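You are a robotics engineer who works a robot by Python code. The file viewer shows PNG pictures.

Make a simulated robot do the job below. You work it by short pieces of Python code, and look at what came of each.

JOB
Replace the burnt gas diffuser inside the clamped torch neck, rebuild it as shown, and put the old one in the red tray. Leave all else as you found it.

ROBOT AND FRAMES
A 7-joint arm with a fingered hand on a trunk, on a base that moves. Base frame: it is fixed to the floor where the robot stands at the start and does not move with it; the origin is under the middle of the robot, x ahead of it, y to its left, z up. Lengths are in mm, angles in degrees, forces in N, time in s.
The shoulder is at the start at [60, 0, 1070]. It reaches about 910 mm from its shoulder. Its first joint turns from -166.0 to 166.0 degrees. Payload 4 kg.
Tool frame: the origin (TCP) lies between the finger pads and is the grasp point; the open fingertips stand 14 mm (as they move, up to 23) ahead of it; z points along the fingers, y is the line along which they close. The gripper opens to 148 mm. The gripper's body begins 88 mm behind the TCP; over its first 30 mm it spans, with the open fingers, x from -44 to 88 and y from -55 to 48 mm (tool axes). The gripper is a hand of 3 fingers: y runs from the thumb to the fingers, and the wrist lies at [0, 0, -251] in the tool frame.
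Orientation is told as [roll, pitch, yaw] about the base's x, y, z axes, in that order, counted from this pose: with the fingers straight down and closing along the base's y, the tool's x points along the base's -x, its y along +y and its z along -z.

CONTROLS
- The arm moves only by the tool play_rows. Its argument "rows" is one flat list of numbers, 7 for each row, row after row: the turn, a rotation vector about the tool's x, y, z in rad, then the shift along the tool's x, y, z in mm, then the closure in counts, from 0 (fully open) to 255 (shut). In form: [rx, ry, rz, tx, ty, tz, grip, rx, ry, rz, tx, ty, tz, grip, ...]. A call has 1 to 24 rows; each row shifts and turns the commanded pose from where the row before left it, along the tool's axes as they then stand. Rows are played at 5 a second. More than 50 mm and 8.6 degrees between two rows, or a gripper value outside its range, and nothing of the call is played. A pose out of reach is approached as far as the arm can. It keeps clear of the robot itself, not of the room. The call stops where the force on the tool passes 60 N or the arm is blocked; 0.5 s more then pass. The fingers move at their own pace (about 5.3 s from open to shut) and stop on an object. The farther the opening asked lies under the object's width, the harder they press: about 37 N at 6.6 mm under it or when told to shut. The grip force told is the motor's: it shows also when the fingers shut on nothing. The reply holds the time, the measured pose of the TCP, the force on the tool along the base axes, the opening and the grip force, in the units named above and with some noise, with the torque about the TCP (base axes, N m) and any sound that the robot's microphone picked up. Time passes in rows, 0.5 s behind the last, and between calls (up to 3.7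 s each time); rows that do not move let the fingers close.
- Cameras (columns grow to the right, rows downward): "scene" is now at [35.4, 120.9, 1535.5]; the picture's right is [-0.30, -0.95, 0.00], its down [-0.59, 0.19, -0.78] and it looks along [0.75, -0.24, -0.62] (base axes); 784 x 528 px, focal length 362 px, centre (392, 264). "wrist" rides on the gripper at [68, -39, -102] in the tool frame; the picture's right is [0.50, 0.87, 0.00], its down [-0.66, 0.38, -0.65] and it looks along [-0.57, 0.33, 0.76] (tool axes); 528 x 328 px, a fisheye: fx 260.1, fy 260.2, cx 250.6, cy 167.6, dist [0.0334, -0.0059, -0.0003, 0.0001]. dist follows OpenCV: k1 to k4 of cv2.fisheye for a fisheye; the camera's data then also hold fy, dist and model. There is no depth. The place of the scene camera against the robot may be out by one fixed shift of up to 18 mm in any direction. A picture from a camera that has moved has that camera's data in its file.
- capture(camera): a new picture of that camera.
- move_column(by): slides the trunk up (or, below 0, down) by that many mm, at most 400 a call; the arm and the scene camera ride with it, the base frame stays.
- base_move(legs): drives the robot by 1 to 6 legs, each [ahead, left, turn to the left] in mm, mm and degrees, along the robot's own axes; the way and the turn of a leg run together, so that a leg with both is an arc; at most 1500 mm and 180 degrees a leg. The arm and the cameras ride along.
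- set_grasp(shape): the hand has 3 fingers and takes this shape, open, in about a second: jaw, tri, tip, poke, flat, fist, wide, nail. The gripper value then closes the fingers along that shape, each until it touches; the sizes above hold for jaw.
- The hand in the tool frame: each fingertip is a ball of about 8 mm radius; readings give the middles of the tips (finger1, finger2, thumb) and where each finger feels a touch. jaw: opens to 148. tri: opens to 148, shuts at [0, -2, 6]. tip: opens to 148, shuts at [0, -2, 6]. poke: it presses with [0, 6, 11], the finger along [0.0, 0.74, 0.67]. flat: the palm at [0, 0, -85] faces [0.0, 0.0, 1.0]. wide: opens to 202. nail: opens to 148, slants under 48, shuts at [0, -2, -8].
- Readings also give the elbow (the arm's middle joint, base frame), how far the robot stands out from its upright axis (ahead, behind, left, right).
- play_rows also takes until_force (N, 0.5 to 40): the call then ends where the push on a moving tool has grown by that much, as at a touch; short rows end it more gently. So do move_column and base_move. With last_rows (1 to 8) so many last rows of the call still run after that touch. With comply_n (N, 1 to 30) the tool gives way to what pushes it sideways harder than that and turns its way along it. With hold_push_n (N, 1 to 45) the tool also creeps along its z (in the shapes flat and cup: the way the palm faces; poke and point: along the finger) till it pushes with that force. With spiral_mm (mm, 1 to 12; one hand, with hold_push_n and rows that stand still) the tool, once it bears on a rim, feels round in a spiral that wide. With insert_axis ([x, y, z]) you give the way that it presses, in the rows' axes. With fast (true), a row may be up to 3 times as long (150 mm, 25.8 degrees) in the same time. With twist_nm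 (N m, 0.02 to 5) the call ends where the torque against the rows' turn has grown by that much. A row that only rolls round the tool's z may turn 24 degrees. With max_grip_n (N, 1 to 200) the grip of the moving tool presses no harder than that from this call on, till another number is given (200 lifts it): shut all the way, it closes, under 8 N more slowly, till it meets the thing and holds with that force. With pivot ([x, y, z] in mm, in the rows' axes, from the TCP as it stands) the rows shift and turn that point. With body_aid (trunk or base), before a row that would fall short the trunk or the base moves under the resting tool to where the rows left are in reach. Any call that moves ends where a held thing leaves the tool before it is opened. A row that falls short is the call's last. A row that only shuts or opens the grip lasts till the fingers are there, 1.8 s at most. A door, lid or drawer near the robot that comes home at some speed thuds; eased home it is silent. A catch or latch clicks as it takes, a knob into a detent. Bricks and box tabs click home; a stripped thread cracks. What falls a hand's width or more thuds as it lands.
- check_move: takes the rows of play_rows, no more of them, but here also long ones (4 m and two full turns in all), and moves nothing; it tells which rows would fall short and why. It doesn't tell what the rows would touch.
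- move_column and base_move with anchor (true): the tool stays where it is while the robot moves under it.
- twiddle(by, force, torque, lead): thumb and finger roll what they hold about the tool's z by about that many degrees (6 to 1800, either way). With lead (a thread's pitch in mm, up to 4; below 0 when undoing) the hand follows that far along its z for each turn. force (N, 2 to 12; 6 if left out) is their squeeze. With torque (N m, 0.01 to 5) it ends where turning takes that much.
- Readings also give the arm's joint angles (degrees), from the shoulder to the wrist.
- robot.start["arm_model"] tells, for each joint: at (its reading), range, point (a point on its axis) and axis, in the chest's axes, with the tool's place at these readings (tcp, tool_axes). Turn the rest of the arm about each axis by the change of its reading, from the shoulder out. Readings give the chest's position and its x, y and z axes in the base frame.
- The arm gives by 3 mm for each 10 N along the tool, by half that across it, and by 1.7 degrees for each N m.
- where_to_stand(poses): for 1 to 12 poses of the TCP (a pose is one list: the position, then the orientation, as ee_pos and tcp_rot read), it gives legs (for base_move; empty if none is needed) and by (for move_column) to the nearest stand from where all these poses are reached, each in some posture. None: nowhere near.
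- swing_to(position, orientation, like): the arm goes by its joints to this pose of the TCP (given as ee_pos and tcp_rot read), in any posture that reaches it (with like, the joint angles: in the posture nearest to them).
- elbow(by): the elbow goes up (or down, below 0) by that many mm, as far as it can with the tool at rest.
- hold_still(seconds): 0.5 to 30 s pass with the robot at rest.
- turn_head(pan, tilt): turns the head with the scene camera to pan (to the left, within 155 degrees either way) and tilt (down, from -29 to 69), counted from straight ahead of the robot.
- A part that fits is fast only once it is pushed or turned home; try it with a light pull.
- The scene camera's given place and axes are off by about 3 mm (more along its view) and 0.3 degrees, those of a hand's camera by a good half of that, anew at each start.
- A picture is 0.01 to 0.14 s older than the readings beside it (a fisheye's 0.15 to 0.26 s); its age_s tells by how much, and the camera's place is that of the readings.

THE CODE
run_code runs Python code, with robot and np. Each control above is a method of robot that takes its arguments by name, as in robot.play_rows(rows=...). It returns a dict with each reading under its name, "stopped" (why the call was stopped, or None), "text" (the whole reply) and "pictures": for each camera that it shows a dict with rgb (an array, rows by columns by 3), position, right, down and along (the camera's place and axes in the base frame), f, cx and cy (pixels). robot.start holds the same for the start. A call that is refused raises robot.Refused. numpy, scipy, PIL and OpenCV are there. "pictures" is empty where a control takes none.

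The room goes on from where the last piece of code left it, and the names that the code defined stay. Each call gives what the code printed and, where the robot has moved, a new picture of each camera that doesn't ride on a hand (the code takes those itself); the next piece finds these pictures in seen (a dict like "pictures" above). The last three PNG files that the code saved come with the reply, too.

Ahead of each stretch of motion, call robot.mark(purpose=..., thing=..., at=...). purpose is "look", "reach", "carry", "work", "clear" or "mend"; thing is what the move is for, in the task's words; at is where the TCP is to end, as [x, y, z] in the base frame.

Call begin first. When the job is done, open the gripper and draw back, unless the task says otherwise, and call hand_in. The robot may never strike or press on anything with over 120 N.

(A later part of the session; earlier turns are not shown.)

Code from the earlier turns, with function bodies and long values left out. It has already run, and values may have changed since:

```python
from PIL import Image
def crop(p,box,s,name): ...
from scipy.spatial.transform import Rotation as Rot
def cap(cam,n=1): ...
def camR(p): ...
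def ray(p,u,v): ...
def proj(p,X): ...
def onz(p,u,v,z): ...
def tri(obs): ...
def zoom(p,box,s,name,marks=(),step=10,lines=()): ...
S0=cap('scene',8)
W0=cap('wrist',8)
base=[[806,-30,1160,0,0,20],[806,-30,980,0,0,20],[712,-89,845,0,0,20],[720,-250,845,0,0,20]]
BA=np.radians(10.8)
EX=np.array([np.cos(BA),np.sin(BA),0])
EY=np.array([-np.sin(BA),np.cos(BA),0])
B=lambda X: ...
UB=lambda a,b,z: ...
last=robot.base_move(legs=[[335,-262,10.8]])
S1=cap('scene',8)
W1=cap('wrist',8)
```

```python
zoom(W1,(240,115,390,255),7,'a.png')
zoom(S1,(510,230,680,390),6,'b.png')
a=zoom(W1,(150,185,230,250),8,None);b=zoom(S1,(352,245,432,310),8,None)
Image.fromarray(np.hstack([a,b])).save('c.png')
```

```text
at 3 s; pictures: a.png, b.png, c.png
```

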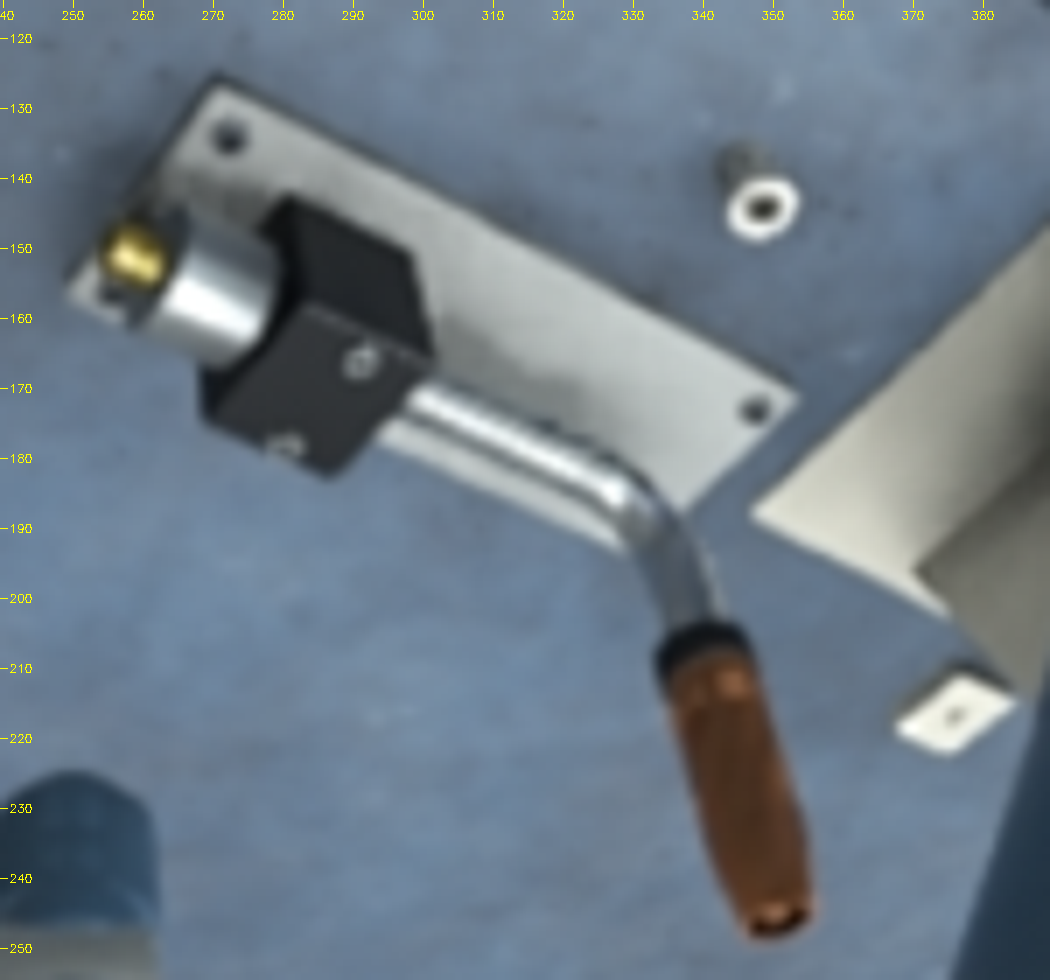

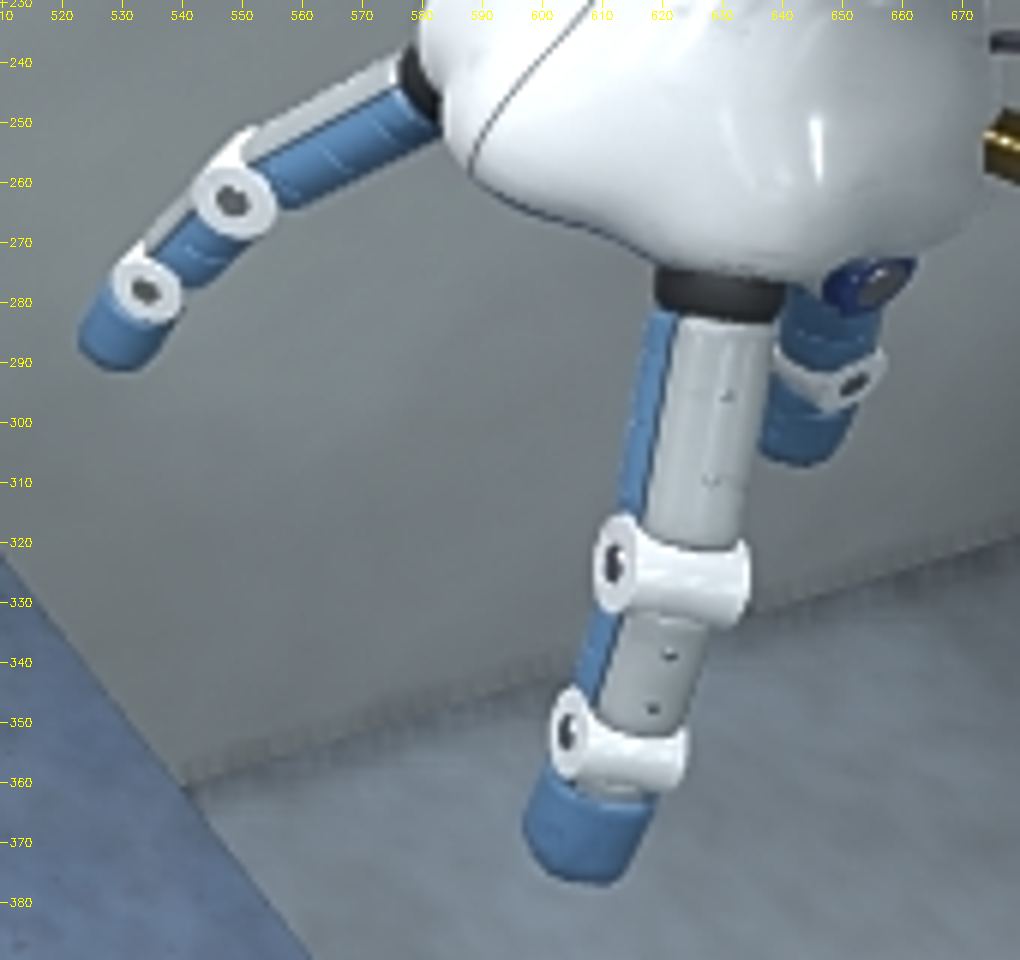

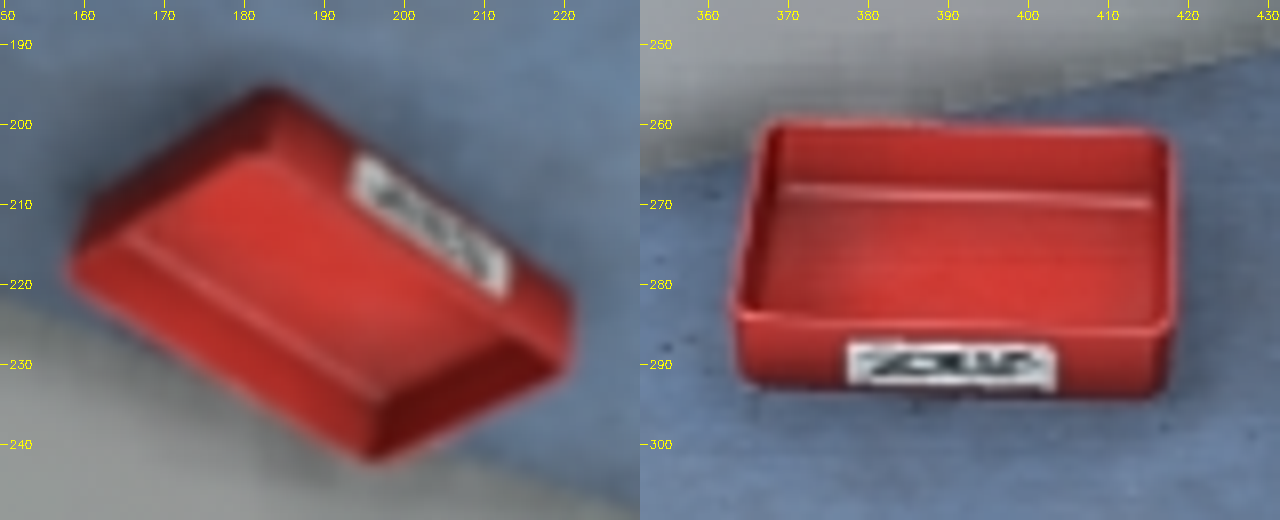

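```python
from scipy.optimize import least_squares
R0=np.diag([-1.,1,-1])
def Rof(rpy): return Rot.from_euler('xyz',rpy,degrees=True).as_matrix()@R0
def rpyof(R): return Rot.from_matrix(R@R0).as_euler('xyz',degrees=True)
def adj(p,c):
    q=dict(p);M=camR(p);q['position']=p['position']+M@c[:3];M=M@Rot.from_rotvec(np.radians(c[3:6])).as_matrix()
    q['right'],q['down'],q['along']=M.T;return q
def wadj(p,c):
    q=dict(p);Rz=Rot.from_euler('z',c[2],degrees=True).as_matrix();q['position']=Rz@p['position']+[c[0],c[1],0]
    for k in('right','down','along'): q[k]=Rz@p[k]
    return q
O={'noz':dict(S0=(357.4,223),W0=(209.6,291.8),S1=(318.3,336.2),W1=(350.5,245.8)),
'diff':dict(S0=(390.6,295.6),W0=(209.8,210),S1=(360.4,437),W1=(348.5,144.2)),
'hnl':dict(S0=(357.3,291.3),W0=(227.3,226.6),S1=(318.9,416.7),W1=(347.3,173.2)),
'hnr':dict(S0=(424.4,267.2),W0=(153,209.2),S1=(422.5,386.3),W1=(272.2,134.2)),
'hfl':dict(W0=(221.6,238.5),S1=(313.8,387.9)),
'scr':dict(S0=(408.6,253.8),W0=(164.8,232.5),S1=(398.8,370.2),W1=(291.2,166)),
'cardTR':dict(S0=(332,215),S1=(267.5,335.5)),
'cardBR':dict(S0=(365.5,337),S1=(306.5,510),W0=(261,195.5)),
'trayNL':dict(S0=(363.5,214),S1=(363.5,284),W1=(220,231)),
'trayNR':dict(S0=(405.5,211),S1=(417.5,285.5),W1=(182,203)),
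'trayFL':dict(S0=(362,199.5),S1=(367.5,260),W1=(196,242)),
'trayFR':dict(S0=(400.5,197),S1=(417.5,261.5),W1=(157.8,218.5))}
Rt=Rof(last['tcp_rot']);tips=[np.array(last['ee_pos'])+Rt@np.array(t) for t in last['fingertips']]
tipsuv=[(607,367),(530,284.5),(643.5,300)]
names=list(O)
def cams(x): return dict(S0=wadj(adj(S0,x[:6]),x[12:15]),S1=adj(S1,x[:6]),W0=wadj(adj(W0,x[6:12]),x[12:15]),W1=adj(W1,x[6:12]))
def res(x):
    C=cams(x);r=[x[:3]/10,x[3:6]/.3,x[6:9]/1.5,x[9:12]/.2,x[12:14]/3,x[14:15]/.2]
    for i,k in enumerate(names):
        for c,uv in O[k].items(): r.append((proj(C[c],x[15+3*i:18+3*i])-uv)/(0.3 if i<6 else .7))
    for t,uv in zip(tips,tipsuv): r.append((proj(C['S1'],t)-uv)/1.5)
    return np.concatenate(r)
C=cams(np.zeros(15));x0=np.concatenate([np.zeros(15)]+[tri([(C[c],*uv) for c,uv in O[k].items()])[0] for k in names])
s=least_squares(res,x0);x=s.x;print(s.cost,x[:15]);SC=x[:6].copy()
P={k:x[15+3*i:18+3*i] for i,k in enumerate(names)}
for k in P: print(k,P[k],B(P[k]))
print([proj(adj(S1,SC),t) for t in tips],[proj(W1,t) for t in tips])
print('cam in tool',Rt.T@(W1['position']-last['ee_pos']))
for i in range(4):
    r=robot.capture(camera='wrist');print(r['pictures']['wrist']['position'],r['pictures']['wrist']['right']*100,list(r.keys()))
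```

```text
8.736907668615338 [ 2.45  6.26 -0.95  0.01  0.39  0.13  0.06  0.87  1.19 -0.08  0.14 -0.15  0.3   0.91  0.02]
noz [ 784.3   -33.55 1052.41] [ 764.12 -179.92 1052.41]
diff [692.35 -90.46 871.94] [ 663.14 -218.59  871.94]
hnl [747.12 -12.72 861.45] [ 731.51 -152.49  861.45]
hnr [ 787.37 -224.89  861.96] [ 731.29 -368.44  861.96]
hfl [812.25  -0.26 861.29] [ 797.82 -152.46  861.29]
scr [ 791.7  -174.97  919.44] [ 744.89 -320.22  919.44]
cardTR [ 744.     32.43 1110.58] [ 736.9  -107.55 1110.58]
cardBR [593.69   4.29 853.37] [ 583.97 -107.04  853.37]
trayNL [1103.15 -122.99  881.31] [1060.57 -327.52  881.31]
trayNR [1069.9  -265.63  885.91] [1001.18 -461.41  885.91]
trayFL [1202.59 -142.01  882.66] [1154.68 -364.84  882.66]
trayFR [1175.09 -284.19  884.54] [1101.03 -499.35  884.54]
[array([606.62, 366.92]), array([530.98, 284.59]), array([641.64, 299.74])] [array([400.06,  80.44]), array([249.1 , 237.19]), array([100.97,  81.  ])]
cam in tool [  69.14  -38.95 -102.  ]
[ 593.3 -450.2 1303.1] [-64.97  76.01  -0.  ] ['stopped', 'text', 'taken', 'pictures']
[ 593.3 -450.2 1303.1] [-64.97  76.01  -0.  ] ['stopped', 'text', 'taken', 'pictures']
[ 593.3 -450.2 1303.1] [-64.97  76.01  -0.  ] ['stopped', 'text', 'taken', 'pictures']
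[ 593.3 -450.2 1303.1] [-64.97  76.01  -0.  ] ['stopped', 'text', 'taken', 'pictures']
at 3 s; pictures: none, as the robot has not moved
```

```python
from scipy.interpolate import splprep,splev
LOG=[]
CMD=dict(p=np.array(last['ee_pos'],float),R=Rof(last['tcp_rot']),g=0)
def G(mm): return float(np.clip(round(255*(1-mm/148)),0,255))
def note(r,show=True):
    global last
    last=r;LOG.append((r,CMD['p'].copy(),CMD['R'].copy()))
    if show:
        skip=('elbow','trunk travel','robot x','stands out','chest axes','head pan')
        print(' | '.join(l for l in r['text'].split('\n') if not l.startswith(skip)));print('   cmd',CMD['p'],rpyof(CMD['R']))
    return r
def mkrows(poses):
    p,R=CMD['p'].copy(),CMD['R'].copy();rows=[]
    for q,Q,g in poses:
        rows+=list(Rot.from_matrix(R.T@Q).as_rotvec())+list(R.T@(q-p))+[g];p,R=q,Q
    return [float(v) for v in rows]
def play(poses,show=True,**kw):
    r=robot.play_rows(rows=mkrows(poses),**kw)
    CMD['p'],CMD['R'],CMD['g']=np.array(poses[-1][0],float),poses[-1][1].copy(),poses[-1][2]
    if r['stopped']: print('STOPPED',r['stopped'])
    return note(r,show)
def path(way,rpy=None,g=None,n=10,rad=25,rot=(0,1)):
    W=[CMD['p']]+[np.array(w,float) for w in way];pts=[W[0]]
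    for a,b,c in zip(W,W[1:],W[2:]):
        la,lc=np.linalg.norm(a-b),np.linalg.norm(c-b);A=b+(a-b)*min(rad/la,.5);Cc=b+(c-b)*min(rad/lc,.5)
        pts+=[(1-t)**2*A+2*t*(1-t)*b+t*t*Cc for t in np.linspace(0,1,12)]
    pts=np.array(pts+[W[-1]]);s=np.r_[0,np.cumsum(np.linalg.norm(np.diff(pts,axis=0),axis=1)+1e-9)]
    Q=CMD['R'] if rpy is None else (rpy if np.shape(rpy)==(3,3) else Rof(rpy));rv=Rot.from_matrix(CMD['R'].T@Q).as_rotvec();g=CMD['g'] if g is None else g
    v=np.minimum(1,np.minimum(np.arange(n)+.6,np.arange(n)[::-1]+.6)/max(1,.3*n));U=np.cumsum(v)/v.sum()
    return [(np.array([np.interp(u*s[-1],s,pts[:,k]) for k in range(3)]),CMD['R']@Rot.from_rotvec(rv*np.clip((u-rot[0])/(rot[1]-rot[0]),0,1)).as_matrix(),g) for u in U]
def still(n,g=None): return [(CMD['p'].copy(),CMD['R'].copy(),CMD['g'] if g is None else g)]*n
YAW=68
ps=path([[775,-85,1165],[784.3,-33.5,1105]],[0,0,YAW],G(50),n=19,rad=60)
print(robot.check_move(rows=mkrows(ps))['text'])
robot.mark(purpose='reach',thing='torch nozzle',at=[784,-34,1020])
note(robot.set_grasp(shape='tip'))
play(ps)
W2=cap('wrist',6);zoom(W2,(0,0,528,328),3,'a.png',step=20,marks=[proj(W2,P['noz'])])
```

```text
every row is in reach
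fingertips at the last pose, as now bent (base frame): [[719.0, -85.0, 1099.0], [773.0, 47.0, 1099.0], [860.0, -65.0, 1099.0]]
t: 3.9 | ee_pos: [653.6, -398.8, 1201.1] | tcp_rot: [0.0, 0.0, 10.6] | force: [0.1, -0.3, 0.0] | wrist_torque: [0.0, 0.0, -0.02] | opening: 147.7 | grasp_force: 0.1 | shape: tip | fingertips: [[71.2, 41.9, 5.9], [-71.1, 40.5, 6.1], [0.2, -81.2, 5.5]] | joint angles: [-35.6, -28.3, -54.8, 99.2, -23.0, 97.5, -108.8] | chest position: [359.5, -228.0, 1070.0]
   cmd [ 654.1 -399.2 1201.1] [ 0.   0.  10.6]
t: 8.1 | ee_pos: [782.5, -34.4, 1105.6] | tcp_rot: [0.1, 0.2, 67.9] | force: [-0.1, 0.3, 0.7] | wrist_torque: [0.01, -0.01, 0.02] | opening: 50.6 | grasp_force: 0.1 | shape: tip | fingertips: [[29.1, 16.3, 6.1], [-28.0, 15.9, 5.9], [0.2, -32.4, 6.3]] | joint angles: [-56.7, 12.0, -47.3, 95.2, 8.9, 76.9, -139.3] | joints allow a turn about the tool's z of: [360.0, -30.0] | chest position: [359.6, -227.9, 1070.4]
   cmd [ 784.3  -33.5 1105. ] [ 0.  0. 68.]
at 8 s; pictures: scene, a.png
```

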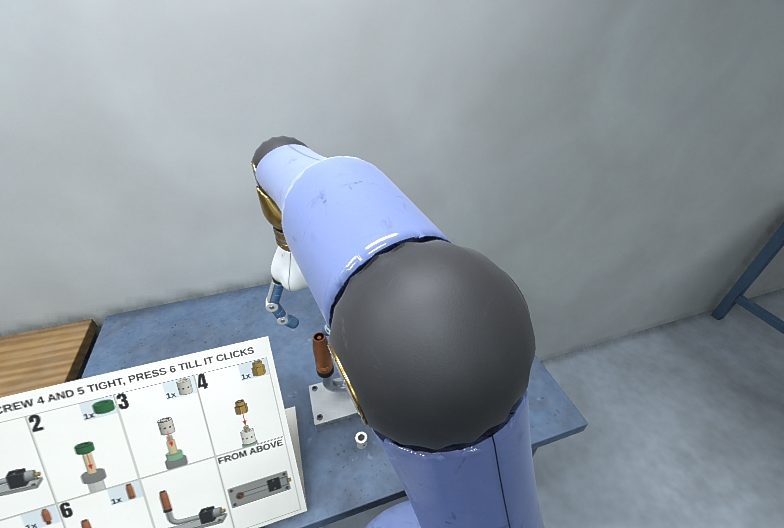

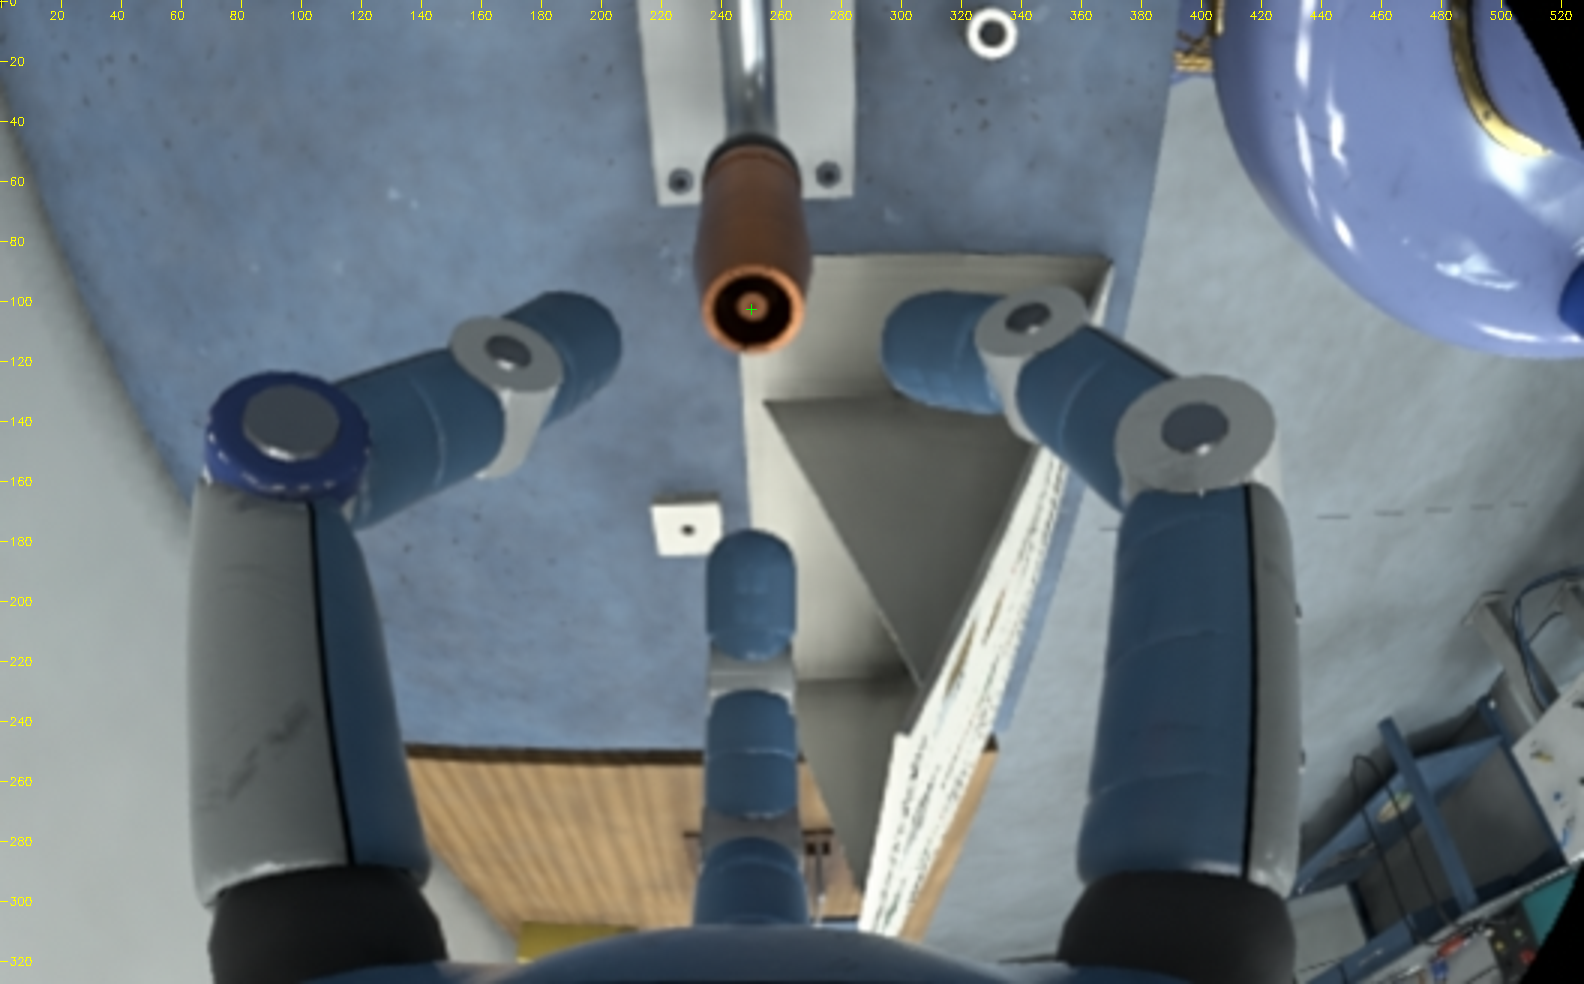

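```python
from scipy.ndimage import map_coordinates,gaussian_filter1d
Rt=Rof(last['tcp_rot']);print(Rt.T@(W2['position']-last['ee_pos']),(Rt.T@camR(W2)).T*100)
Rs=Rof([0,0,0]);Mt=Rs.T@camR(W0);print(Mt.T*100)
WT0={k:W0[k] for k in('f','fy','cx','cy','dist','model')};WT0.update(position=np.array([68.2,-39.3,-102.2]),right=Mt[:,0],down=Mt[:,1],along=Mt[:,2])
def edges(rgb,pts,nrm,w=3):
    t=np.arange(-w-1,w+1.01,.1);out=[];st=[]
    for p_,n_ in zip(pts,nrm):
        q=p_+t[:,None]*n_;v=np.stack([map_coordinates(rgb[...,c].astype(float),[q[:,1],q[:,0]],order=1) for c in range(3)],1)
        g=np.linalg.norm(gaussian_filter1d(v,6,axis=0,order=1),axis=1);i=10+np.argmax(g[10:-10]);out.append(q[i]);st.append(g[i]*10)
    return np.array(out),np.array(st)
def normals(c):
    d=np.gradient(c,axis=0);d/=np.linalg.norm(d,axis=1)[:,None];return np.c_[d[:,1],-d[:,0]]
def ball(cam,X,r,a0,a1,n=25):
    d=X-cam['position'];L=np.linalg.norm(d);d=d/L;e1=cam['right']-d*(d@cam['right']);e1/=np.linalg.norm(e1);e2=np.cross(d,e1)
    a=np.radians(np.linspace(a0,a1,n));rr=r/np.sqrt(1-(r/L)**2)
    return proj(cam,X+rr*(np.cos(a)[:,None]*e1+np.sin(a)[:,None]*e2))
def circ(cam,X,r,a0=0,a1=360,n=48):
    a=np.radians(np.linspace(a0,a1,n));return proj(cam,np.asarray(X,float)+r*np.c_[np.cos(a),np.sin(a),0*a])
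def tipsat(op): return [np.array([(op/2+8)*np.cos(a),(op/2+8)*np.sin(a),6]) for a in np.radians([30,150,270])]
L1=[ball(WT0,t,8,0,360) for t in tipsat(147.7)];L2=[ball(WT0,t,8,0,360) for t in tipsat(50)]
a=zoom(W1,(60,45,440,260),4,None,lines=L1,step=20);b=zoom(W2,(155,70,345,215),8,None,lines=L2)
Image.fromarray(a).save('a.png');Image.fromarray(b).save('b.png')
```

```text
[  66.56  -39.87 -102.64] [[ 49.92  86.65   0.18]
 [-65.4   37.81 -65.52]
 [-56.84  32.59  75.54]]
[[ 49.9   86.66  -0.04]
 [-65.65  37.77 -65.29]
 [-56.57  32.61  75.74]]
at 8 s; pictures: a.png, b.png
```

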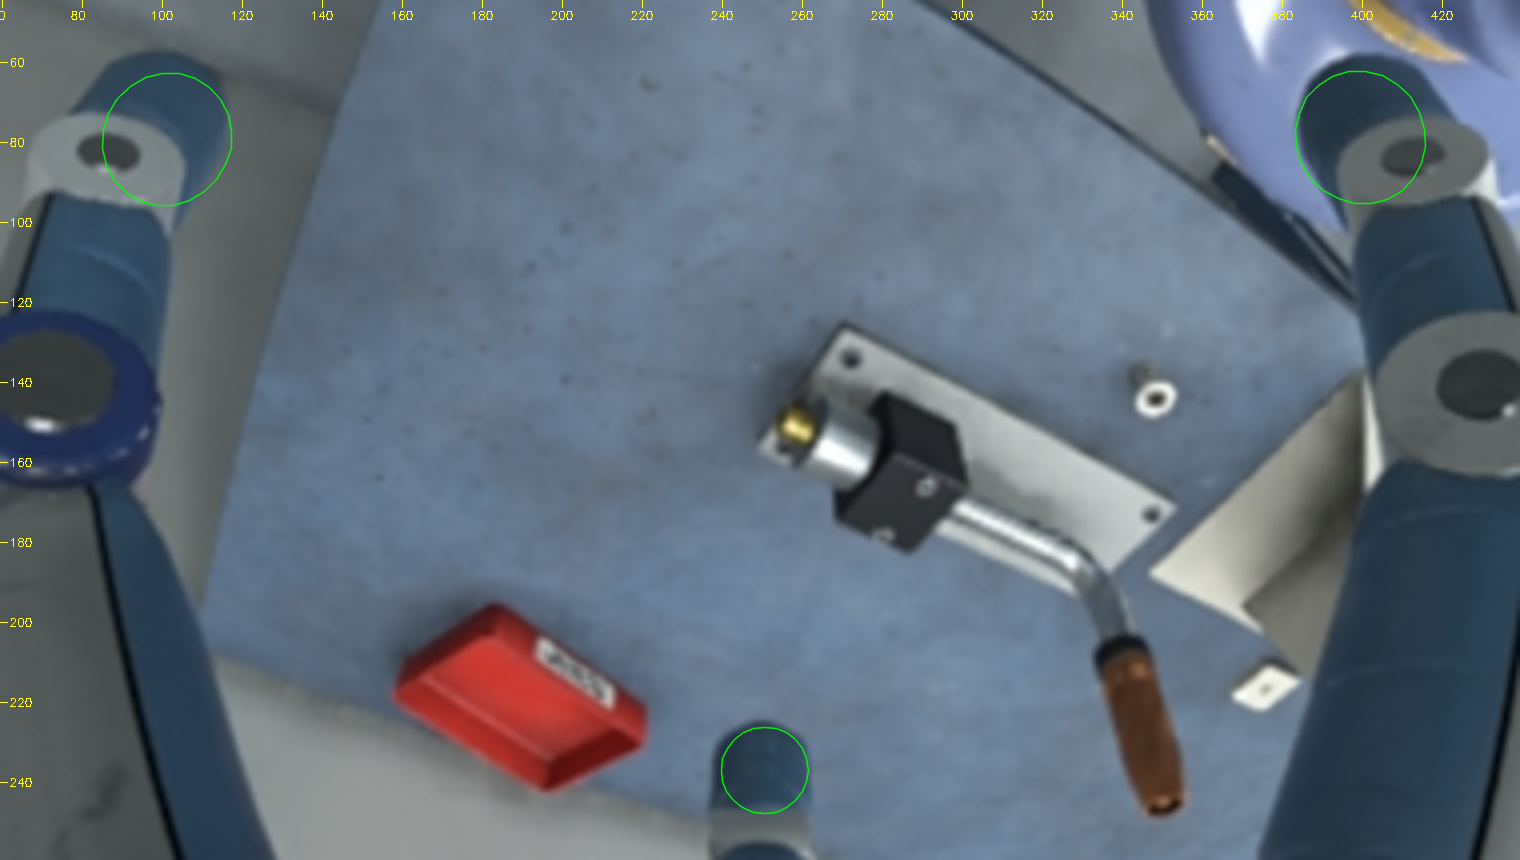

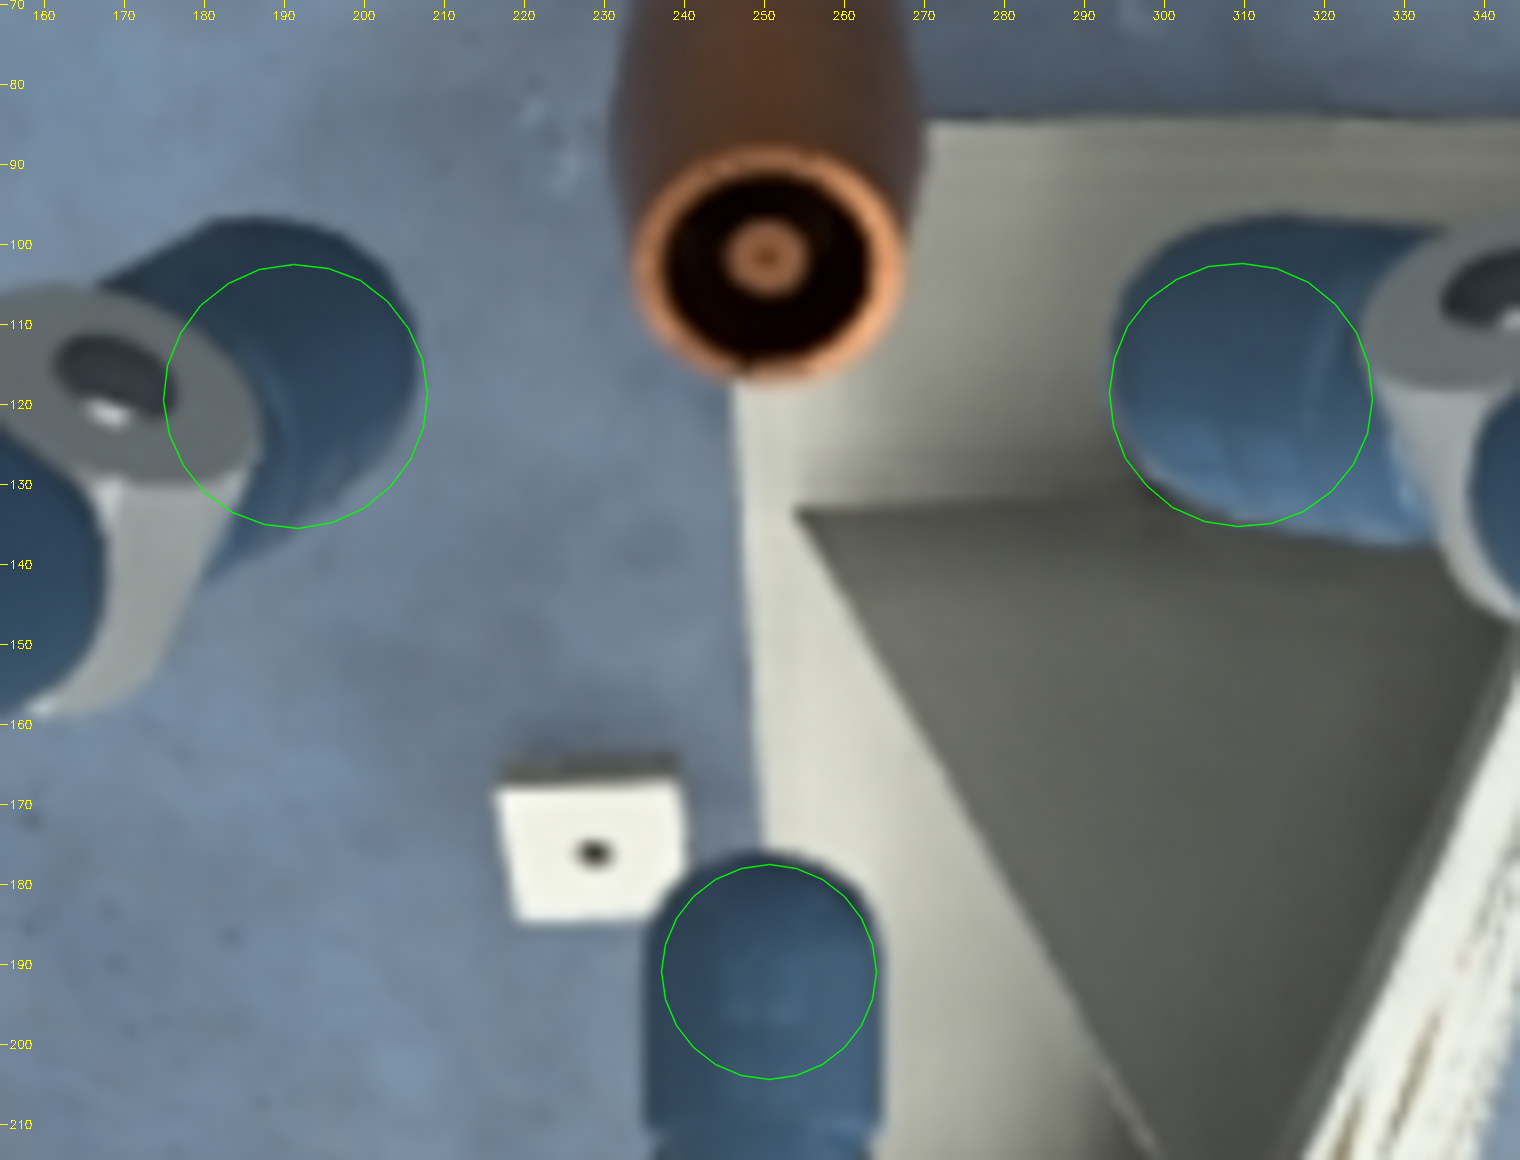

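```python
def tcp_from_cam(W):
    R=camR(W)@Mt.T;return W['position']-R@WT0['position'],rpyof(R)
for W in (W0,W1,W2): print(tcp_from_cam(W))
def fitcirc(cam,rgb,X,r,a0=0,a1=360,fix='z',w=2.5,it=4):
    X=np.array(X,float)
    for _ in range(it):
        c=circ(cam,X,r,a0,a1);n=normals(c);e,st=edges(rgb,c,n,w)
        un=(lambda v:(np.array([v[0],v[1],X[2]]),v[2])) if fix=='z' else (lambda v:(np.array(v),r))
        f=lambda v:((circ(cam,*un(v),a0,a1)-e)*n).sum(1)
        s=least_squares(f,[X[0],X[1],r] if fix=='z' else X,loss='cauchy',f_scale=.3);X,r=un(s.x);w=max(1.2,w*.7)
    return X,r,np.median(abs(s.fun))
print(fitcirc(WT0,W2['rgb'],[0,0,53],8.8))
print(fitcirc(W2,W2['rgb'],P['noz'],8.8))
S1c=adj(S1,SC);print(fitcirc(S1c,S1['rgb'],P['noz'],8.8,w=1.2))
X,r,_=fitcirc(WT0,W2['rgb'],[0,0,53],8.8)
d=CMD['R']@np.array([X[0],X[1],0]);print(d)
assert np.linalg.norm(d)<2
play(path([CMD['p']+d+[0,0,-85]],g=G(42),n=7))
W3=cap('wrist',6);print(tcp_from_cam(W3));zoom(W3,(130,40,370,290),5,'a.png',lines=[circ(WT0,[0,0,-32],r)])
```

```text
(array([ 257.6, -222.2, 1201.7]), array([0., 0., 0.]))
(array([ 653.28, -398.95, 1201.04]), array([ 0.03, -0.1 , 10.59]))
(array([ 783.82,  -32.75, 1106.27]), array([ 0.08, -0.02, 67.91]))
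(array([ 0.74, -0.49, 53.  ]), np.float64(8.775640609985032), np.float64(0.09500526155042928))
(array([ 783.89,  -33.15, 1052.41]), np.float64(8.81484574617137), np.float64(0.09591753313241498))
(array([ 784.21,  -33.76, 1052.41]), np.float64(8.321812233888835), np.float64(0.09468186018580181))
[ 0.17 -0.87  0.  ]
t: 9.7 | ee_pos: [784.9, -35.0, 1019.2] | tcp_rot: [0.1, 0.2, 67.8] | force: [-0.4, 0.0, 0.0] | wrist_torque: [-0.01, 0.03, 0.03] | opening: 40.6 | grasp_force: 0.1 | shape: tip | fingertips: [[23.8, 14.5, 6.1], [-24.9, 14.0, 5.7], [0.3, -29.3, 6.2]] | joint angles: [-53.4, 16.2, -44.2, 105.9, 12.6, 63.0, -142.7] | joints allow a turn about the tool's z of: [360.0, -30.0] | chest position: [359.6, -227.8, 1070.4]
   cmd [ 784.47  -34.37 1020.  ] [ 0.  0. 68.]
(array([ 784.57,  -33.43, 1019.94]), array([ 0.08,  0.1 , 67.89]))
at 10 s; pictures: scene, a.png
```

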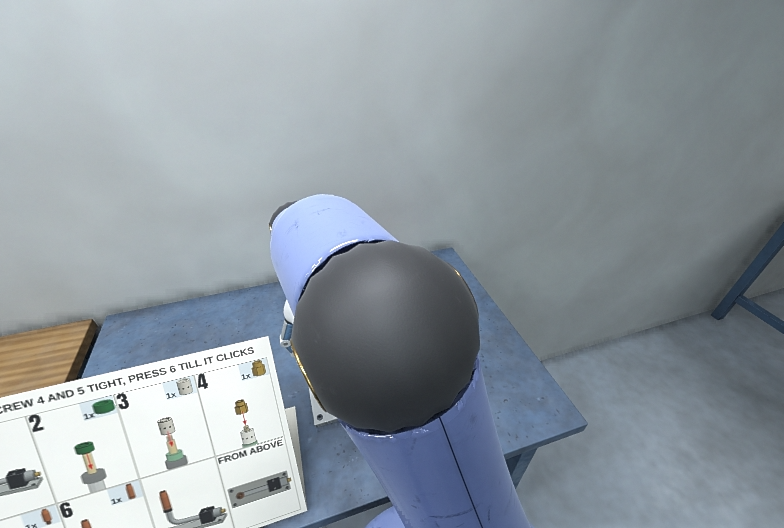

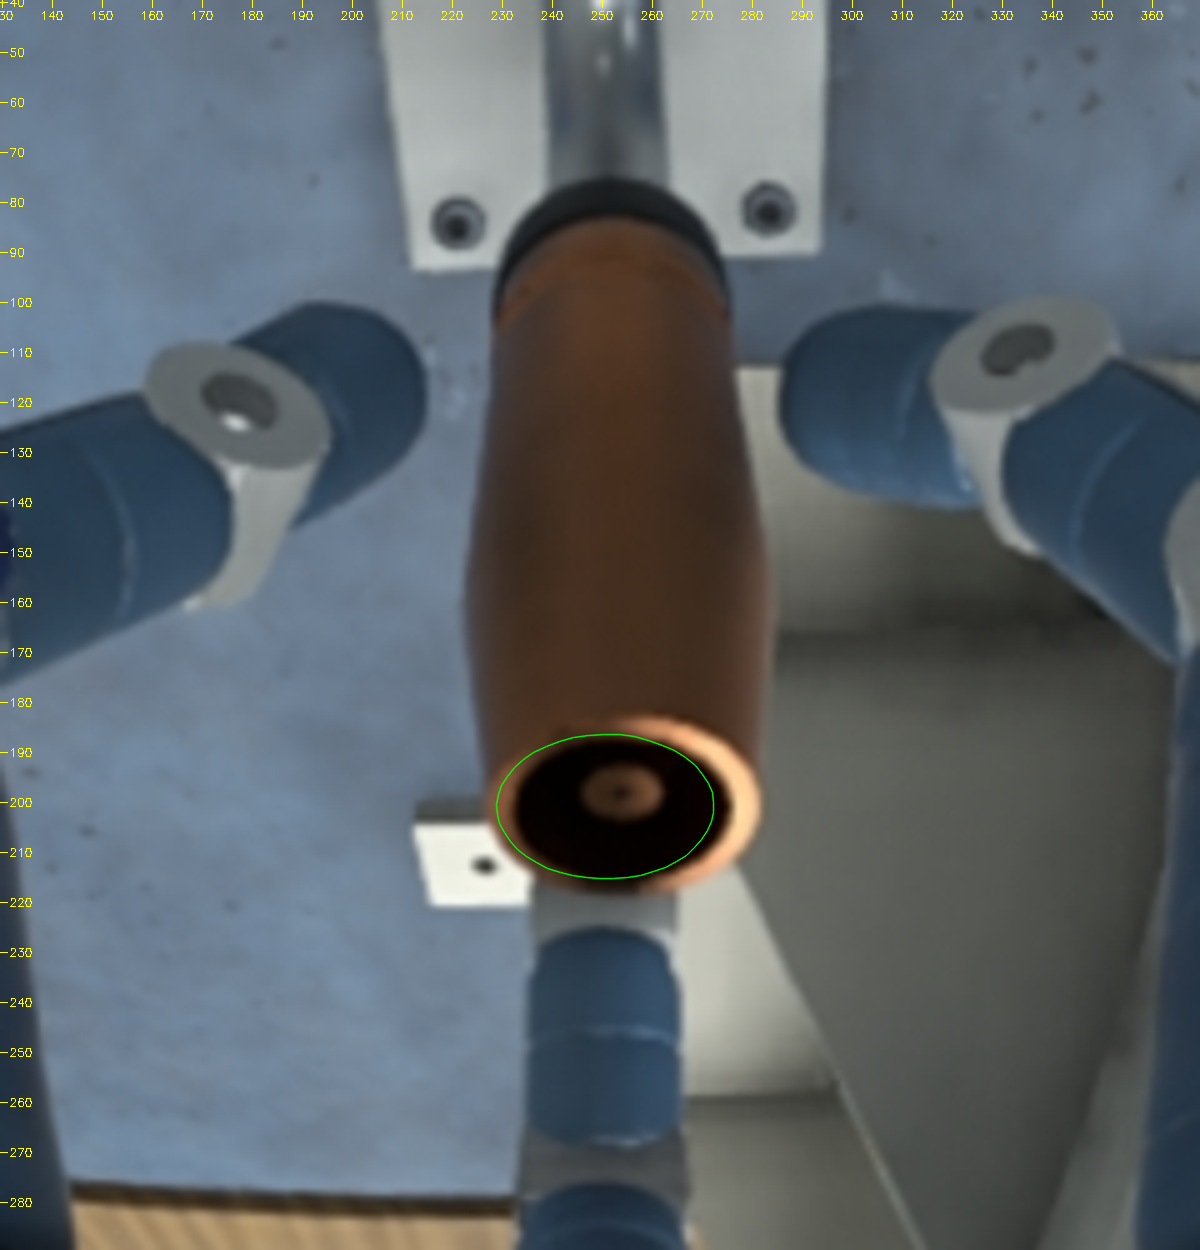

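```python
ER=Mt[:,0].copy();ER[2]=0;ER/=np.linalg.norm(ER);EF=np.array([-ER[1],ER[0],0])  # tool axes: picture right, away from the camera
print(ER,EF)
rf=lambda X:np.array([X@ER,X@EF,X[2]])
X,r,e=fitcirc(WT0,W3['rgb'],1.3*ER+[0,0,-32.3],8.8);print(rf(X),r,e, fitcirc(W3,W3['rgb'],[783.3,-33.3,1052.4],8.8))
play([(CMD['p']+CMD['R']@(1.2*ER),CMD['R'],G(33))]+[(CMD['p']+CMD['R']@(1.2*ER),CMD['R'],255.)]*4)
W4=cap('wrist',6);print(tcp_from_cam(W4));zoom(W4,(130,40,370,290),5,'a.png',lines=[circ(WT0,[0,0,-32.3],r)])
X,r,e=fitcirc(WT0,W4['rgb'],[0,0,-32.3],8.8);print(rf(X),r,e)
```

```text
[0.5  0.87 0.  ] [-0.87  0.5   0.  ]
[  1.35   0.03 -32.3 ] 8.83162515056645 0.10923895008608367 (array([ 783.31,  -33.73, 1052.4 ]), np.float64(8.812824746878139), np.float64(0.0922718595896232))
t: 11.6 | ee_pos: [784.3, -35.1, 1019.5] | tcp_rot: [0.1, 0.1, 67.7] | force: [1.7, -2.3, 0.1] | mean force: [1.88, -2.21, -0.28] | wrist_torque: [-0.02, -0.01, -0.06] | opening: 29.0 | grasp_force: 36.9 | shape: tip | fingertips: [[16.8, 8.5, 4.2], [-17.9, 9.6, 4.3], [1.0, -17.5, 3.8]] | touch: [[13.3, 8.3, 3.4], [-14.5, 8.1, 3.0], [-0.9, -12.1, 4.3]] | joint angles: [-53.5, 16.1, -44.2, 106.3, 12.5, 62.7, -142.6] | joints allow a turn about the tool's z of: [360.0, -30.0] | chest position: [360.0, -228.1, 1070.3]
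   cmd [ 783.29  -34.54 1020.  ] [ 0.  0. 68.]
(array([ 785.03,  -35.54, 1019.13]), array([ 0.05,  0.09, 67.88]))
[  1.23   3.75 -32.3 ] 9.523431251899966 0.31519342997940736
at 12 s; pictures: scene, a.png
```

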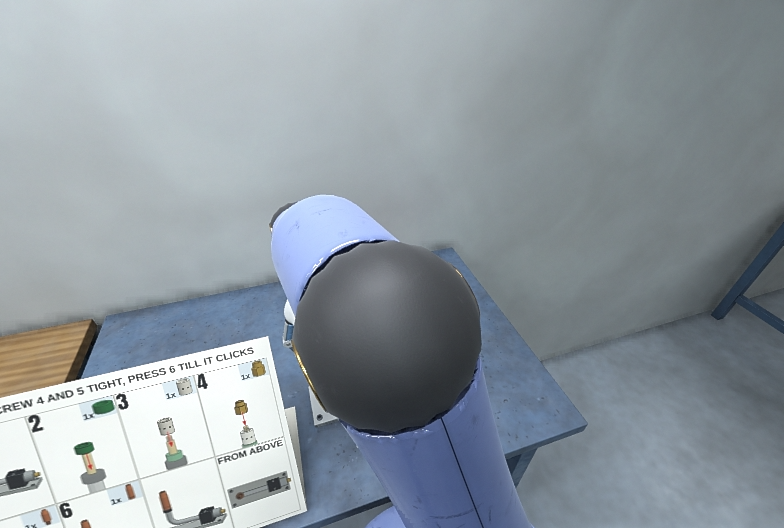

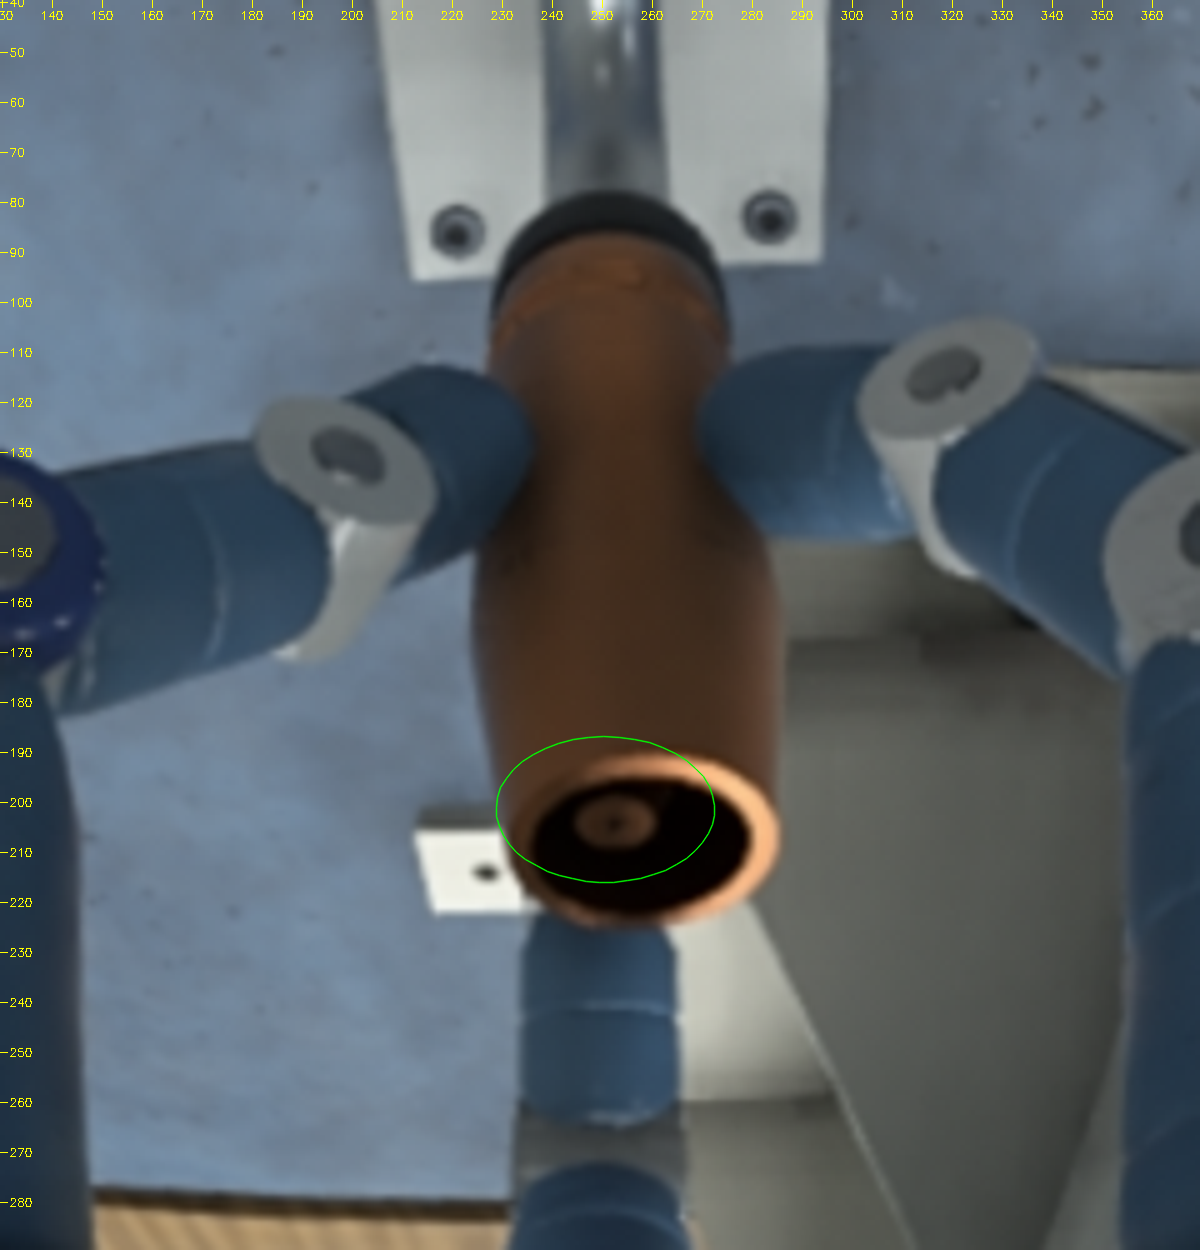

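```python
NOZ_GRIP=CMD['p'].copy()
robot.mark(purpose='work',thing='torch nozzle',at=[784,-35,1042])
p0=CMD['p'].copy()
play([(p0+[.8*min(1,z/5),-.9*min(1,z/5),z],CMD['R'],255.) for z in (2,4.5,7,9.5,12,15,18.5,22)])
W5=cap('wrist',6);print(tcp_from_cam(W5));zoom(W5,(130,40,370,290),5,'a.png',lines=[circ(WT0,[0,0,-32.3],8.8)])
```

```text
STOPPED stopped in row 8: the held thing left the tool; the commanded pose is now the measured one
t: 14.2 | ee_pos: [791.3, -38.5, 1044.5] | tcp_rot: [-0.6, -0.2, 67.7] | force: [7.2, -2.5, 1.2] | wrist_torque: [-0.04, -0.02, -0.05] | opening: 10.0 | grasp_force: 37.1 | shape: tip | fingertips: [[5.0, -4.8, 2.7], [-4.7, -5.1, 3.4], [0.3, -14.1, 2.4]] | joint angles: [-55.2, 14.9, -46.9, 103.0, 11.5, 66.4, -142.4] | joints allow a turn about the tool's z of: [360.0, -30.0] | chest position: [360.4, -228.1, 1070.0] | stopped in row 8: the held thing left the tool; the commanded pose is now the measured one
   cmd [ 784.09  -35.44 1042.  ] [ 0.  0. 68.]
(array([ 791.75,  -37.9 , 1047.26]), array([-0.64, -0.43, 67.72]))
at 15 s; pictures: scene, a.png
```

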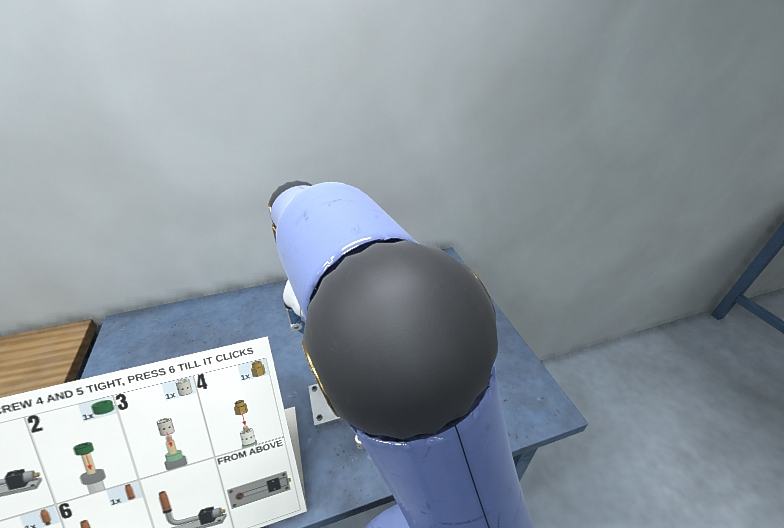

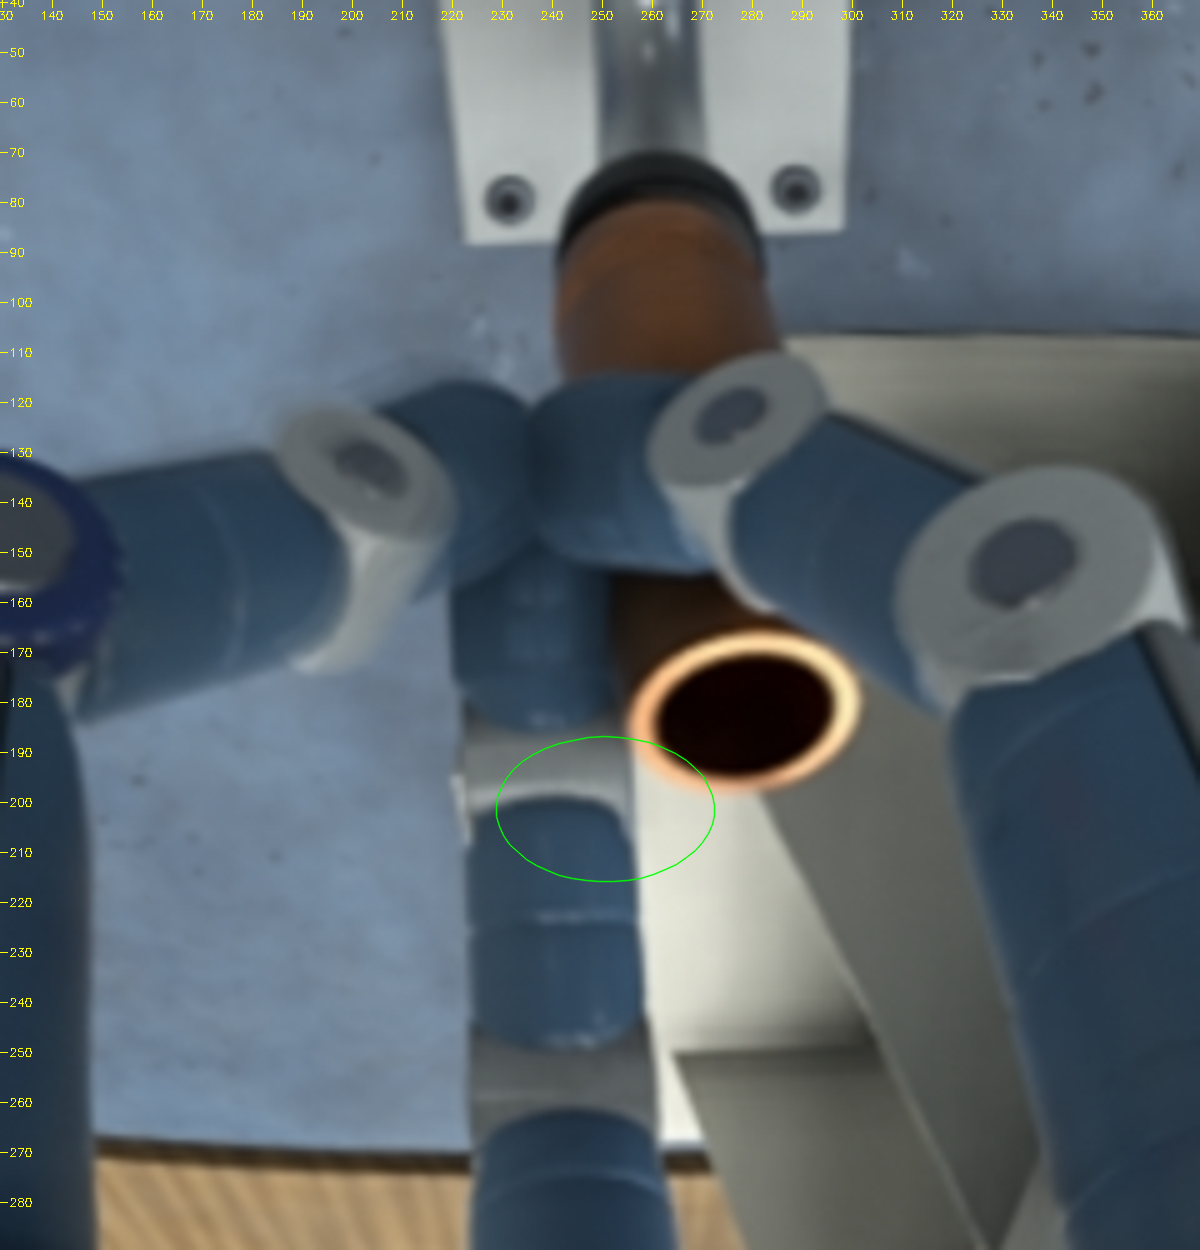

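```python
W5=cap('wrist',6);print(tcp_from_cam(W5))
X,r,e=fitcirc(WT0,W5['rgb'],onz(WT0,278.5,182,-17),8.8,fix='r');print(X,r,e)
zoom(W5,(0,0,528,328),3,'a.png',lines=[circ(WT0,X,8.8)],step=20)
```

```text
(array([ 791.47,  -38.53, 1047.76]), array([-0.7 , -0.44, 67.71]))
[  3.91  12.24 -17.16] 8.8 0.2057374329563556
at 16 s; pictures: a.png
```

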